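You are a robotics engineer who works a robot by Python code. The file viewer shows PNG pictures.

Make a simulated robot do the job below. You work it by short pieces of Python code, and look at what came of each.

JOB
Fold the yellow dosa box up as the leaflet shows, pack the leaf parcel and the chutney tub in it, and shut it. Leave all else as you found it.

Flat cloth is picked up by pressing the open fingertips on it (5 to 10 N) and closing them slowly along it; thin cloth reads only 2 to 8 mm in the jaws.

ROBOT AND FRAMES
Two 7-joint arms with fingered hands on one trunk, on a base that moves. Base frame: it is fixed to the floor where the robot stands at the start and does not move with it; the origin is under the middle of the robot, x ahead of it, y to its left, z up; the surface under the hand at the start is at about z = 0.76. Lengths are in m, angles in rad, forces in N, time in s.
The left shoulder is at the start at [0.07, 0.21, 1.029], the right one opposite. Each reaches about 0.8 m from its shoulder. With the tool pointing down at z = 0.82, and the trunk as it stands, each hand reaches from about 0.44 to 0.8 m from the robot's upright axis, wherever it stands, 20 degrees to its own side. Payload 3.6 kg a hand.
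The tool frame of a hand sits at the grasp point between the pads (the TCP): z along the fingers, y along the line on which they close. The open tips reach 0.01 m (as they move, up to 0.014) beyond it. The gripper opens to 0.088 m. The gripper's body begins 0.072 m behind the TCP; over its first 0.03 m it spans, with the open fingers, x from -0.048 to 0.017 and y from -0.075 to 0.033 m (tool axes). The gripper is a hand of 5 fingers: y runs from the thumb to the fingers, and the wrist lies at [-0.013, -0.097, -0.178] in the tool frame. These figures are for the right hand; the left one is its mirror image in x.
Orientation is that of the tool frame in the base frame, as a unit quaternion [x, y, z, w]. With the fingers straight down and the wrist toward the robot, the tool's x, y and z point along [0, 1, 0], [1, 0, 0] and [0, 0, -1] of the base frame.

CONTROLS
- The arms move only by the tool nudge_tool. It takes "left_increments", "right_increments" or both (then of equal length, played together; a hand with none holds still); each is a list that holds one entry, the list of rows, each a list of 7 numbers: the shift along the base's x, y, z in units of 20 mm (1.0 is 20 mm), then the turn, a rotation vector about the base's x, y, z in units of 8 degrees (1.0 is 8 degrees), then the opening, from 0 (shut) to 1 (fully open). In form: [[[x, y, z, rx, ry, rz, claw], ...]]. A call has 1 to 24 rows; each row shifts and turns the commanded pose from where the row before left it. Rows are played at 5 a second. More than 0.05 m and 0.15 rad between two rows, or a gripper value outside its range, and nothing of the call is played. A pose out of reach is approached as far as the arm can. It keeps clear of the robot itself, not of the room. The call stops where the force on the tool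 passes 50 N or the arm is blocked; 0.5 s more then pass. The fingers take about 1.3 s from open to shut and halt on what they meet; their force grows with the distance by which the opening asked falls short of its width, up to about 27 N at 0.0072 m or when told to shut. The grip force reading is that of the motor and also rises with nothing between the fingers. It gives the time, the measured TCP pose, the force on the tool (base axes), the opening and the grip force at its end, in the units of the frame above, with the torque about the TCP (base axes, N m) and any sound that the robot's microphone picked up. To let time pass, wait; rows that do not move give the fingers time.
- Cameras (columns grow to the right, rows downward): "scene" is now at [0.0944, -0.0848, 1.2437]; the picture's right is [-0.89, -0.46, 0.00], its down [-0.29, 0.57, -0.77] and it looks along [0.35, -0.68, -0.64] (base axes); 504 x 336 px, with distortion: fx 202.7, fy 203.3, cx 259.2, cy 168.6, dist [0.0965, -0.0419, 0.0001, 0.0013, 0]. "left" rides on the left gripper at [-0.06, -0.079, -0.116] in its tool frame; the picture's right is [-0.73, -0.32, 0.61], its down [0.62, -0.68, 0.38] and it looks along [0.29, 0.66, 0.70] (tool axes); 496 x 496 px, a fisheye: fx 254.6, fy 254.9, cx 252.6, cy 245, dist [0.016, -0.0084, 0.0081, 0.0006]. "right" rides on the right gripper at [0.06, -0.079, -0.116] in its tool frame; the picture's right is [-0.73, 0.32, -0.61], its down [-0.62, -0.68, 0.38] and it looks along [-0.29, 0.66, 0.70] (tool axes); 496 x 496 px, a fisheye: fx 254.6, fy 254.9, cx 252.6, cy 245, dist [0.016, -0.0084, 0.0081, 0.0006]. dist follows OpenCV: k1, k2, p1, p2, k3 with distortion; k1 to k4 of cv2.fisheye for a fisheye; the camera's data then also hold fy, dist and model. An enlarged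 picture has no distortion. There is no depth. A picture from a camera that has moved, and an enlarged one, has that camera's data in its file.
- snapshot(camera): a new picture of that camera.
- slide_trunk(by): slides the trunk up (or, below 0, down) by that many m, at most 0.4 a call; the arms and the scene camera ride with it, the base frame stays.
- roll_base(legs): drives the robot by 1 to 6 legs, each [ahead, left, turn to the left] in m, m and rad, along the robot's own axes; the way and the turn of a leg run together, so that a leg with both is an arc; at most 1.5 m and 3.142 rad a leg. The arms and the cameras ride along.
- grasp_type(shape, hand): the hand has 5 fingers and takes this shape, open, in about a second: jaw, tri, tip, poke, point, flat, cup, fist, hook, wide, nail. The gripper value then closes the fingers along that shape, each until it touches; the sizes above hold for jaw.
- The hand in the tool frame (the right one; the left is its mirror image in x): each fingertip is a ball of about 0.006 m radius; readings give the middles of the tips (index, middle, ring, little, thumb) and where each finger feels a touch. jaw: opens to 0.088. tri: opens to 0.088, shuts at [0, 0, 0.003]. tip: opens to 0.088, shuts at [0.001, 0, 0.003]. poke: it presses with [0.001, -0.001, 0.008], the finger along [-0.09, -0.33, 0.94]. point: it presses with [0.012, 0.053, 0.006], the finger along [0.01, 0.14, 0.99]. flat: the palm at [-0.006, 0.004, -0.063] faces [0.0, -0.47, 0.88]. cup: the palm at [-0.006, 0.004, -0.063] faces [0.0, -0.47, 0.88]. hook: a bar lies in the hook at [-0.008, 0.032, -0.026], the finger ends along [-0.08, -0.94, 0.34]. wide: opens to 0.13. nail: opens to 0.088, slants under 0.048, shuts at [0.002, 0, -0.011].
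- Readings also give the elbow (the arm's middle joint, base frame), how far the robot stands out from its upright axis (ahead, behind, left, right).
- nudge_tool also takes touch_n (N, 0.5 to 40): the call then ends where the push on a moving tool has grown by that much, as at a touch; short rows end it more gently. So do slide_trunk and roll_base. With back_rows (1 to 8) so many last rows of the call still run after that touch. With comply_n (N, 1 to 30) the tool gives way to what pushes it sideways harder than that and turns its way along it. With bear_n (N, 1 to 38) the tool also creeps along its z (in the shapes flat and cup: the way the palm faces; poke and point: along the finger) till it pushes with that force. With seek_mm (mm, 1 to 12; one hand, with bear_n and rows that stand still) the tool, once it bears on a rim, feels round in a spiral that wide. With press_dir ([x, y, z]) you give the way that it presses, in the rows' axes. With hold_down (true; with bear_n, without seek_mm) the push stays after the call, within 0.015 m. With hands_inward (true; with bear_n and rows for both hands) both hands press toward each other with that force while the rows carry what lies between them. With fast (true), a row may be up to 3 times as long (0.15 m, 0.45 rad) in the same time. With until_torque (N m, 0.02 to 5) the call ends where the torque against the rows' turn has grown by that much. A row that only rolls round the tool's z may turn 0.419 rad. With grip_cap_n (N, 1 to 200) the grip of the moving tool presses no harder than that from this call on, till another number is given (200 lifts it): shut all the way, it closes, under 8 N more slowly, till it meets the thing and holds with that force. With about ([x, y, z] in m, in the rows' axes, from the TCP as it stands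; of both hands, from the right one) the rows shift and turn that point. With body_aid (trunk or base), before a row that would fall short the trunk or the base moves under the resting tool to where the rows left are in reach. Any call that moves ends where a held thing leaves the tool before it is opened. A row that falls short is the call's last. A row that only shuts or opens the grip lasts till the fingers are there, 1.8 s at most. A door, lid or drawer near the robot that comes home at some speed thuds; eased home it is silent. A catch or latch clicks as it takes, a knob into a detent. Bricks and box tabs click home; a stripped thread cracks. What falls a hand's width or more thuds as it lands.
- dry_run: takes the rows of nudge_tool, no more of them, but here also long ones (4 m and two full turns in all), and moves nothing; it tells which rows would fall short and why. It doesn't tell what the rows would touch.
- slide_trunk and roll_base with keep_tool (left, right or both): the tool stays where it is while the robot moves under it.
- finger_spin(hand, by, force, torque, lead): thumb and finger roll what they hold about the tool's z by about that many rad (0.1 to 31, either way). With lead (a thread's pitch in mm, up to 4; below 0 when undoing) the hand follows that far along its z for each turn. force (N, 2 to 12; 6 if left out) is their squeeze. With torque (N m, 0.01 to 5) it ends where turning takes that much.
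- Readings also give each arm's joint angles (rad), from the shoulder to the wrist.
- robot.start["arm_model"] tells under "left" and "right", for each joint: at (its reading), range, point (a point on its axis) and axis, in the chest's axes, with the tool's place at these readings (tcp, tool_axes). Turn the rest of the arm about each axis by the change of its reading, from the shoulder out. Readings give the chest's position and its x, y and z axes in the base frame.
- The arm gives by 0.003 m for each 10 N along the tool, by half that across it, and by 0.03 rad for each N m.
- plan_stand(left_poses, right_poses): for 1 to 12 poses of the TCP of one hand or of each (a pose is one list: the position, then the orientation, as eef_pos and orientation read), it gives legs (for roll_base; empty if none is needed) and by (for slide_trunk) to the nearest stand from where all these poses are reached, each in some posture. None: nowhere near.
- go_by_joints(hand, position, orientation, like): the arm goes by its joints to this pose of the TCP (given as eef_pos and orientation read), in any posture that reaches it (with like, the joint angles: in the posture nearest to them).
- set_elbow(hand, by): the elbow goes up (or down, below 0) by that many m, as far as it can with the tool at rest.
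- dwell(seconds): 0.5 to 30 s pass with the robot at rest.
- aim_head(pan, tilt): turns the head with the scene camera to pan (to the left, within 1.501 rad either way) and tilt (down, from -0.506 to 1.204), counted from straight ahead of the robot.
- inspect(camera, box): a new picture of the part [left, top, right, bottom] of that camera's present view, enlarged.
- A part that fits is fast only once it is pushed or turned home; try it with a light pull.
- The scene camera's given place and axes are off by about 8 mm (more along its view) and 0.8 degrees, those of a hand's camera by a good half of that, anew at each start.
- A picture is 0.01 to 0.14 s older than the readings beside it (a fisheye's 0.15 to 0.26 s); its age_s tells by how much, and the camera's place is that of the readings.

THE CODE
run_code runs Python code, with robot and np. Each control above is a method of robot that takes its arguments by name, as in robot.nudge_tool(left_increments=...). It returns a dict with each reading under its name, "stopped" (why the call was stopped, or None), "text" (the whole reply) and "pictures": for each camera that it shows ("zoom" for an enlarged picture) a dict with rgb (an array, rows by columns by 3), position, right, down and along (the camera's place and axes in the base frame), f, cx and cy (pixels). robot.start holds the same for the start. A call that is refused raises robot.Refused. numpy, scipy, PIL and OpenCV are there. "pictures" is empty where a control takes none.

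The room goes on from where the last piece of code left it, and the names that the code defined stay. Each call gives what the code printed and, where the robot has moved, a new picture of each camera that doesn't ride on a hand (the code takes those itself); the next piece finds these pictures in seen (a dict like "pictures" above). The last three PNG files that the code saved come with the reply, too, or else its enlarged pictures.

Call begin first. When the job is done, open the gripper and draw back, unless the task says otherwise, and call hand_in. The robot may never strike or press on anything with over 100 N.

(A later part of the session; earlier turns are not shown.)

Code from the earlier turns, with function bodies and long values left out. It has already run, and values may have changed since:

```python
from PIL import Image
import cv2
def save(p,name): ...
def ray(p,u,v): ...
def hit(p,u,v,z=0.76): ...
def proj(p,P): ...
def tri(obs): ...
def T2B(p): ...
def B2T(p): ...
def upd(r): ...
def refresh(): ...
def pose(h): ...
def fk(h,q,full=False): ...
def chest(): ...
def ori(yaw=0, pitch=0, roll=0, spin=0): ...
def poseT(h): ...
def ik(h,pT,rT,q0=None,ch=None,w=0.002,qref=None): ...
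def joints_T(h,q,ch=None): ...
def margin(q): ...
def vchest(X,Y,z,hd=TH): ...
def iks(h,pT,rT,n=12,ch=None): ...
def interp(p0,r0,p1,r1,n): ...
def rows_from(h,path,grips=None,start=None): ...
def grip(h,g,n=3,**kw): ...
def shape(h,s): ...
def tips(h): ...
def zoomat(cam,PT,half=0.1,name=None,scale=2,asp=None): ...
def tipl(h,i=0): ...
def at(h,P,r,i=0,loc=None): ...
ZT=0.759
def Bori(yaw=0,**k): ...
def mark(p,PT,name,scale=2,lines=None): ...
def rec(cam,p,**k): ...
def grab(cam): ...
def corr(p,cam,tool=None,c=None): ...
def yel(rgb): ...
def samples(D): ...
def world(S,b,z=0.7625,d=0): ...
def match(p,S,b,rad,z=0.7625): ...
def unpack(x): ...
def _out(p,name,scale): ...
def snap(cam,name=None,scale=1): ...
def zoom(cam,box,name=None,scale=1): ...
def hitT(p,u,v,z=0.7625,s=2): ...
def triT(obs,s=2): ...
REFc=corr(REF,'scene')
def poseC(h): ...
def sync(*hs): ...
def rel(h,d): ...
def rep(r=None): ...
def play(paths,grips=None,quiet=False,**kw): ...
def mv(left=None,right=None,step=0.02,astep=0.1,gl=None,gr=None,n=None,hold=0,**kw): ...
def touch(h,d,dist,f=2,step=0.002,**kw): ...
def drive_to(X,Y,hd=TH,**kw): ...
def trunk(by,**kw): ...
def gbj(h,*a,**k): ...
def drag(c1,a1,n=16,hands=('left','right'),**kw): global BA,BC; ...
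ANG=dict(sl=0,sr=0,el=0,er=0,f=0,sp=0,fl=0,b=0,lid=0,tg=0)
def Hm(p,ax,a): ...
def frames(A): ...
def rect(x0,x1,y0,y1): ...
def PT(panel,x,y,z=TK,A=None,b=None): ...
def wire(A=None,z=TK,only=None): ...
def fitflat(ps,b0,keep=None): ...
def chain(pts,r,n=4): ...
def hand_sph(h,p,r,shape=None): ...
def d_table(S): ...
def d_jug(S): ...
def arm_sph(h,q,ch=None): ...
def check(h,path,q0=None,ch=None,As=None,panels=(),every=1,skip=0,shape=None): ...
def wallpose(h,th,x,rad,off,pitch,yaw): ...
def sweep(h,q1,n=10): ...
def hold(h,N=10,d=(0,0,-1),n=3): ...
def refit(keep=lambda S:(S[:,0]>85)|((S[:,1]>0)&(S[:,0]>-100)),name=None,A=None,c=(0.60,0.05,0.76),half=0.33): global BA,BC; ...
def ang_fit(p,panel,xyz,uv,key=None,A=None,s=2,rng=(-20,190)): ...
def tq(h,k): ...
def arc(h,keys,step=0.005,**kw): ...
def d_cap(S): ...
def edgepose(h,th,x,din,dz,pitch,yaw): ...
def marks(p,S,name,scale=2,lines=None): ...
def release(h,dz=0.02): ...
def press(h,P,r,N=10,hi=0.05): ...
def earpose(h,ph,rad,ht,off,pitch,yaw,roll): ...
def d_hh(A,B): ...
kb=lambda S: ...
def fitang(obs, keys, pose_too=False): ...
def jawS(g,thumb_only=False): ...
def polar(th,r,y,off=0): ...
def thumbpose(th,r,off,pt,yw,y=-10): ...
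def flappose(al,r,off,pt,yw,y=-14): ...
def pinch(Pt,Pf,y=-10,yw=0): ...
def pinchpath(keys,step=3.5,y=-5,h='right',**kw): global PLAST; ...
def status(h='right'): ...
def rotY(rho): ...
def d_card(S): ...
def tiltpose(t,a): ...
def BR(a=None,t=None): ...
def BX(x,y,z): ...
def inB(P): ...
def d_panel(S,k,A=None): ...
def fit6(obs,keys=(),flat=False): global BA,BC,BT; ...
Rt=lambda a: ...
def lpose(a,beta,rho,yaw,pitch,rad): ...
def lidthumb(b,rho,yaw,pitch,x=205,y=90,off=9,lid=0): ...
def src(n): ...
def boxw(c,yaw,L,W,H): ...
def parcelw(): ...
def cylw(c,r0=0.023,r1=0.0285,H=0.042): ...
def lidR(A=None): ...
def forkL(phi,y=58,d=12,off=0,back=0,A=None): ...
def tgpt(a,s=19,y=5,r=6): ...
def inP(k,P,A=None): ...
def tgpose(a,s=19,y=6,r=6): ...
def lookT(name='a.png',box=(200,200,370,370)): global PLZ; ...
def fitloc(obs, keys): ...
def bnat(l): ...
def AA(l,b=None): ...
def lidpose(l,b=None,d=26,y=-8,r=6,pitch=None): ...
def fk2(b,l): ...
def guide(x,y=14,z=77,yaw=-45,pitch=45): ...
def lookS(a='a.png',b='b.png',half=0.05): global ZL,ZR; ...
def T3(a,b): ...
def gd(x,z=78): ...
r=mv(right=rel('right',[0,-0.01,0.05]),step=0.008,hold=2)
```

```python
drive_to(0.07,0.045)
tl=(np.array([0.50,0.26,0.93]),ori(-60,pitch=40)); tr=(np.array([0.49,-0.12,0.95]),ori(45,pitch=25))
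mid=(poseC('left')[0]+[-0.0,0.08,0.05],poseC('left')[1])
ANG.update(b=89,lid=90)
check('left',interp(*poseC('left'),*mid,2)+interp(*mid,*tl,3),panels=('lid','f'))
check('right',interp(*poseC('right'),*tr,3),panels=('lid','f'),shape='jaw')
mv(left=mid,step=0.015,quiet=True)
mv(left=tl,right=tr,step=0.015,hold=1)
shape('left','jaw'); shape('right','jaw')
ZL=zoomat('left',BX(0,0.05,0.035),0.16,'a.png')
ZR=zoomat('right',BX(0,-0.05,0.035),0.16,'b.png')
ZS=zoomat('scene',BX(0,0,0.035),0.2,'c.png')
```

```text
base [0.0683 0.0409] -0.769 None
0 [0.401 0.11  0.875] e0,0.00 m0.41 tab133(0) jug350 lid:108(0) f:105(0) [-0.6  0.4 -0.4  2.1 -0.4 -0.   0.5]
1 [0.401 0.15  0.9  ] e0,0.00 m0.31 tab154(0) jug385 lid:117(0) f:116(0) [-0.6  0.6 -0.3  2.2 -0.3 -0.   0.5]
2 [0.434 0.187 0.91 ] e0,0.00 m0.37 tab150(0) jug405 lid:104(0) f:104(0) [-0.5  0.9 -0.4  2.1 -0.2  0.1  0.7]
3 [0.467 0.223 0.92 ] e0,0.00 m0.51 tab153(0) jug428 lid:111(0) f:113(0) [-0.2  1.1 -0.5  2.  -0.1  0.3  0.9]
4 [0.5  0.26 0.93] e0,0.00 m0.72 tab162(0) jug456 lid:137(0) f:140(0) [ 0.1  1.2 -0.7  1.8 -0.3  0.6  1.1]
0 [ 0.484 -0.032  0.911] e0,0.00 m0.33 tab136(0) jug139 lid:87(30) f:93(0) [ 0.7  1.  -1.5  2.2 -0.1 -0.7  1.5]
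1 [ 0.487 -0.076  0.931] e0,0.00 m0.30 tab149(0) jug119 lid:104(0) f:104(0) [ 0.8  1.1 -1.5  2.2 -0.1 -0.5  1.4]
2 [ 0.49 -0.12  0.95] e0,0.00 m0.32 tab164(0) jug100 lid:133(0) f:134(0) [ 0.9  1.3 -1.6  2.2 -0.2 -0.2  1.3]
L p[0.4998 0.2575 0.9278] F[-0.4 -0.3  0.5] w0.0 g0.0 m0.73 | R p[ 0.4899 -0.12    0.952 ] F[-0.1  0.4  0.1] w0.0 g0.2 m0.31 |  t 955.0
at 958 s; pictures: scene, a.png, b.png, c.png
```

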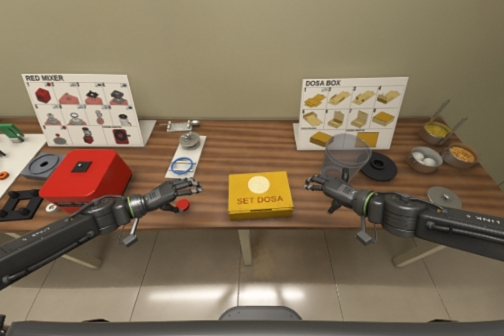

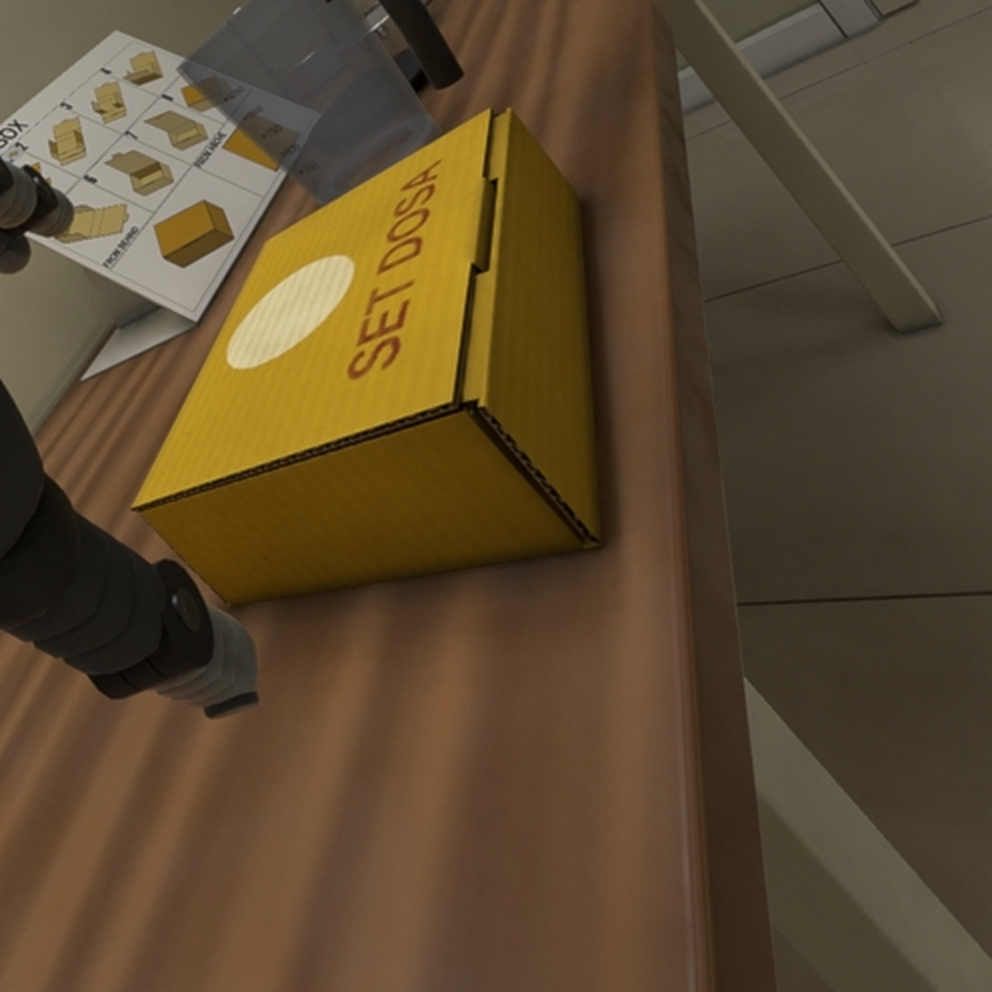

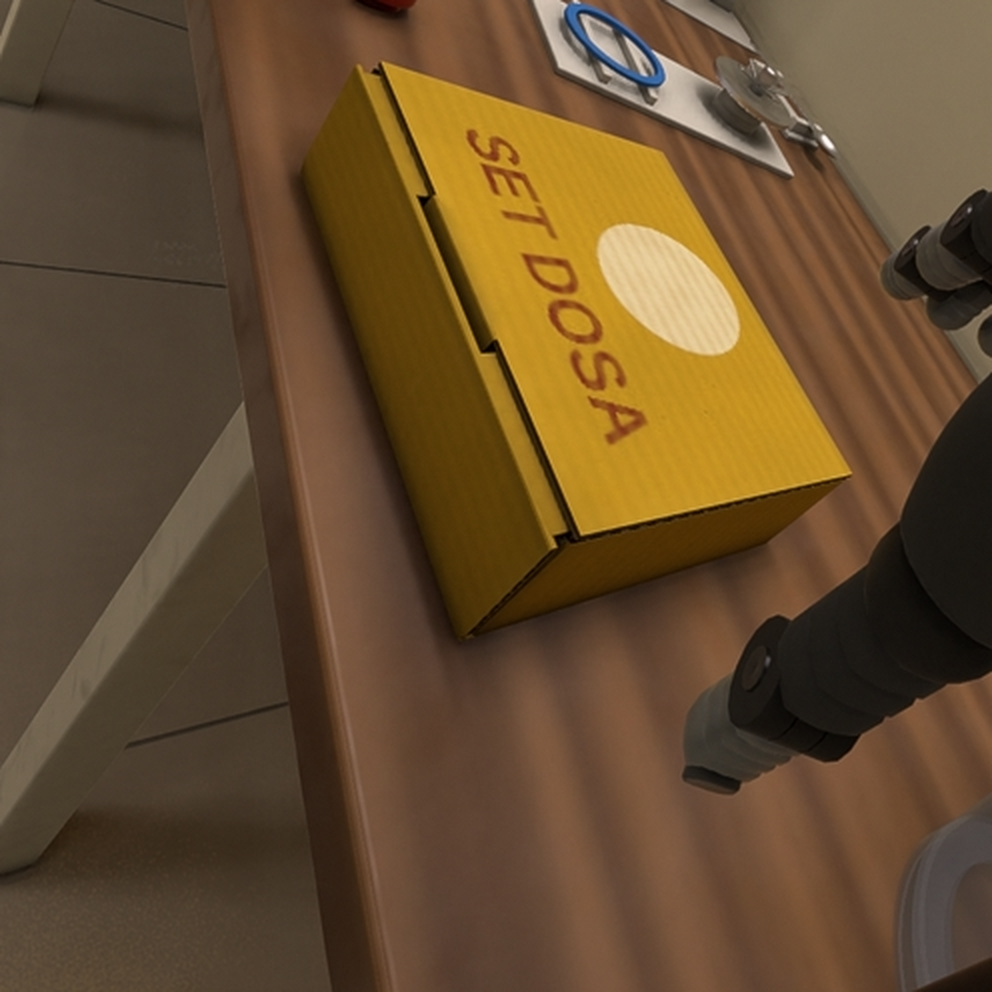

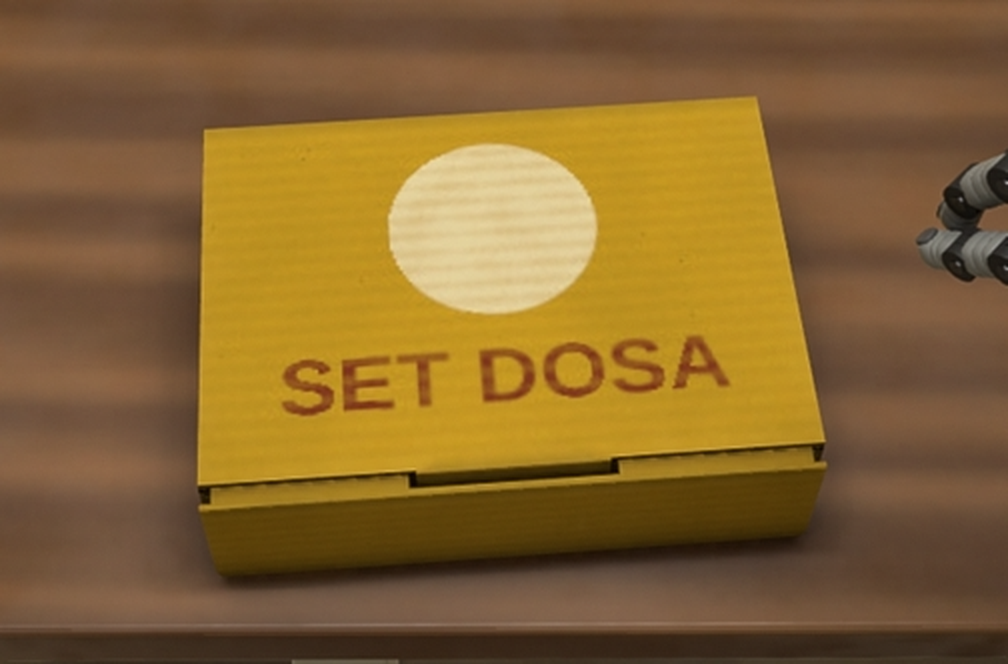

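```python
drive_to(-0.06,0.04)
r=upd(robot.dwell(seconds=30)); rep(r)
ZS=zoomat('scene',BX(0,0,0.035),0.2,'c.png')
pn=snap('scene')
def top(p,z=ZT):
    Y,X=np.meshgrid(np.linspace(1.0,-0.95,1300),np.linspace(1.1,0.45,434))
    P=np.c_[X.ravel(),Y.ravel(),np.full(X.size,z)]; uv=proj(p,T2B(P)).astype(np.float32).reshape(*X.shape,2)
    return cv2.remap(p['rgb'],uv[...,0],uv[...,1],cv2.INTER_CUBIC)
Image.fromarray(np.vstack([top(REFc),top(pn)])).save('a.png')
print(B2T(REFc['position']),B2T(pn['position']))
```

```text
base [-0.0548  0.0414] -0.767 None
L p[0.3715 0.2572 0.9282] F[-0.7  0.6  0.1] w0.0817 g0.0 m0.73 | R p[ 0.3634 -0.1189  0.9532] F[-0.2 -0.3  0.2] w0.0823 g0.0 m0.31 |  t 992.1
   > left_mean force [-0.   -0.01  0.  ]
   > right_mean force [ 0.03 -0.01  0.02]
[0.229  0.0937 1.3412] [0.0697 0.0499 1.473 ]
at 993 s; pictures: scene, c.png, a.png
```

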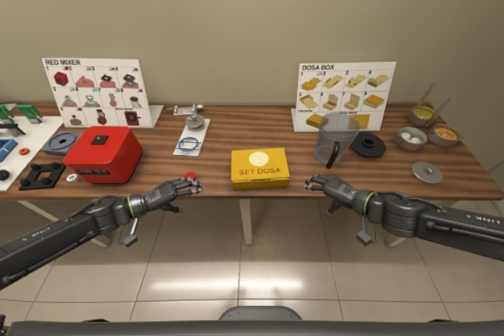

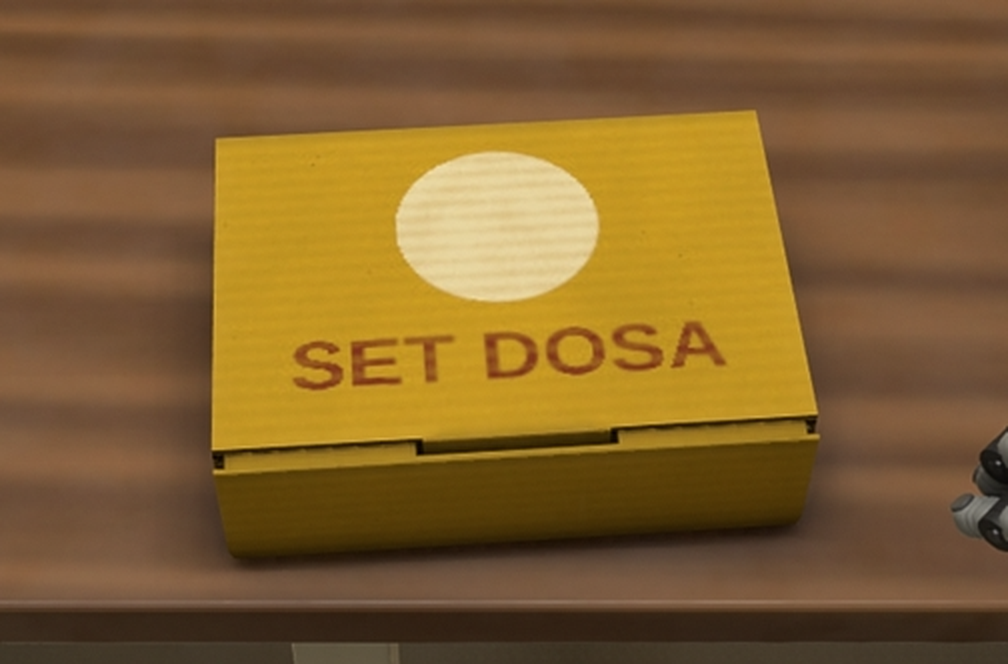

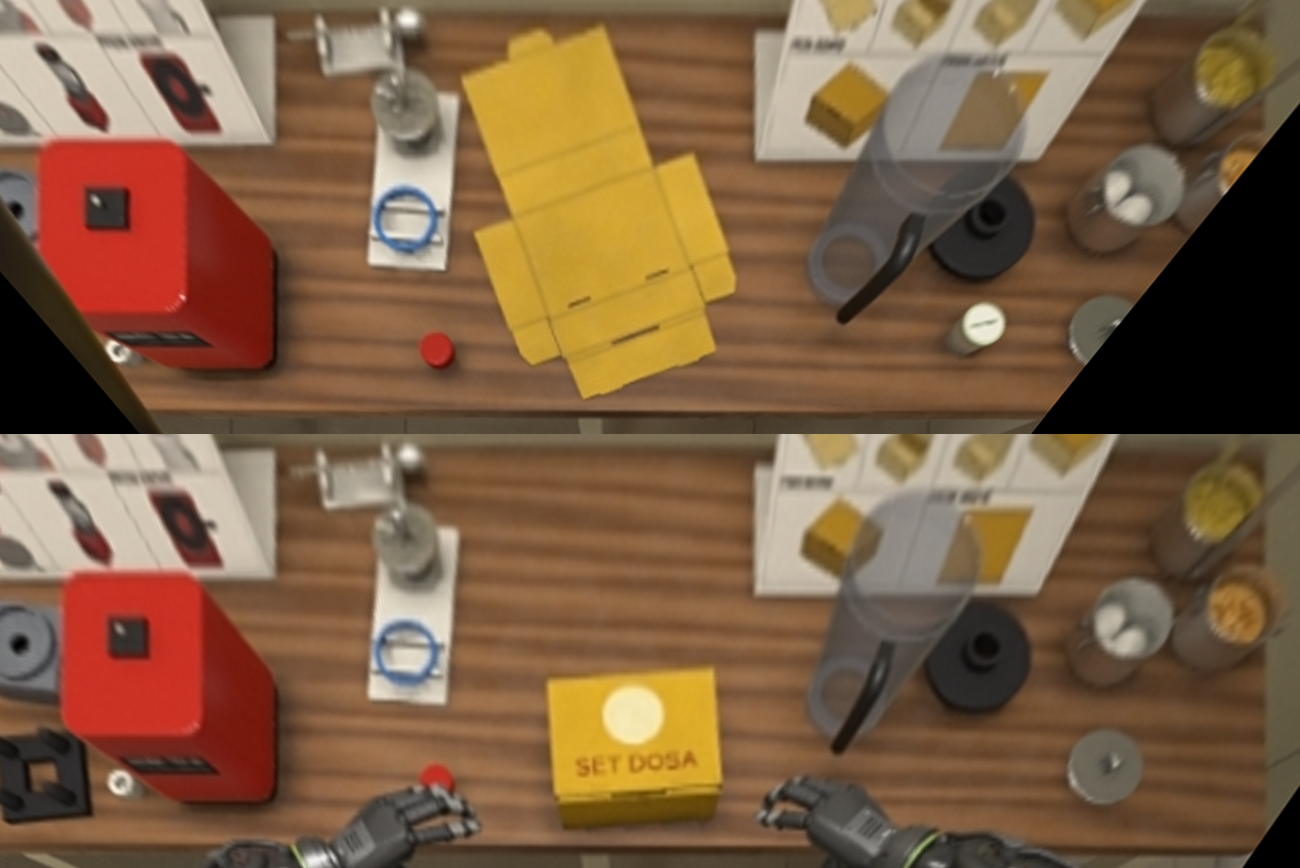

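Request:
hand_in()

```text
Handed in.
```

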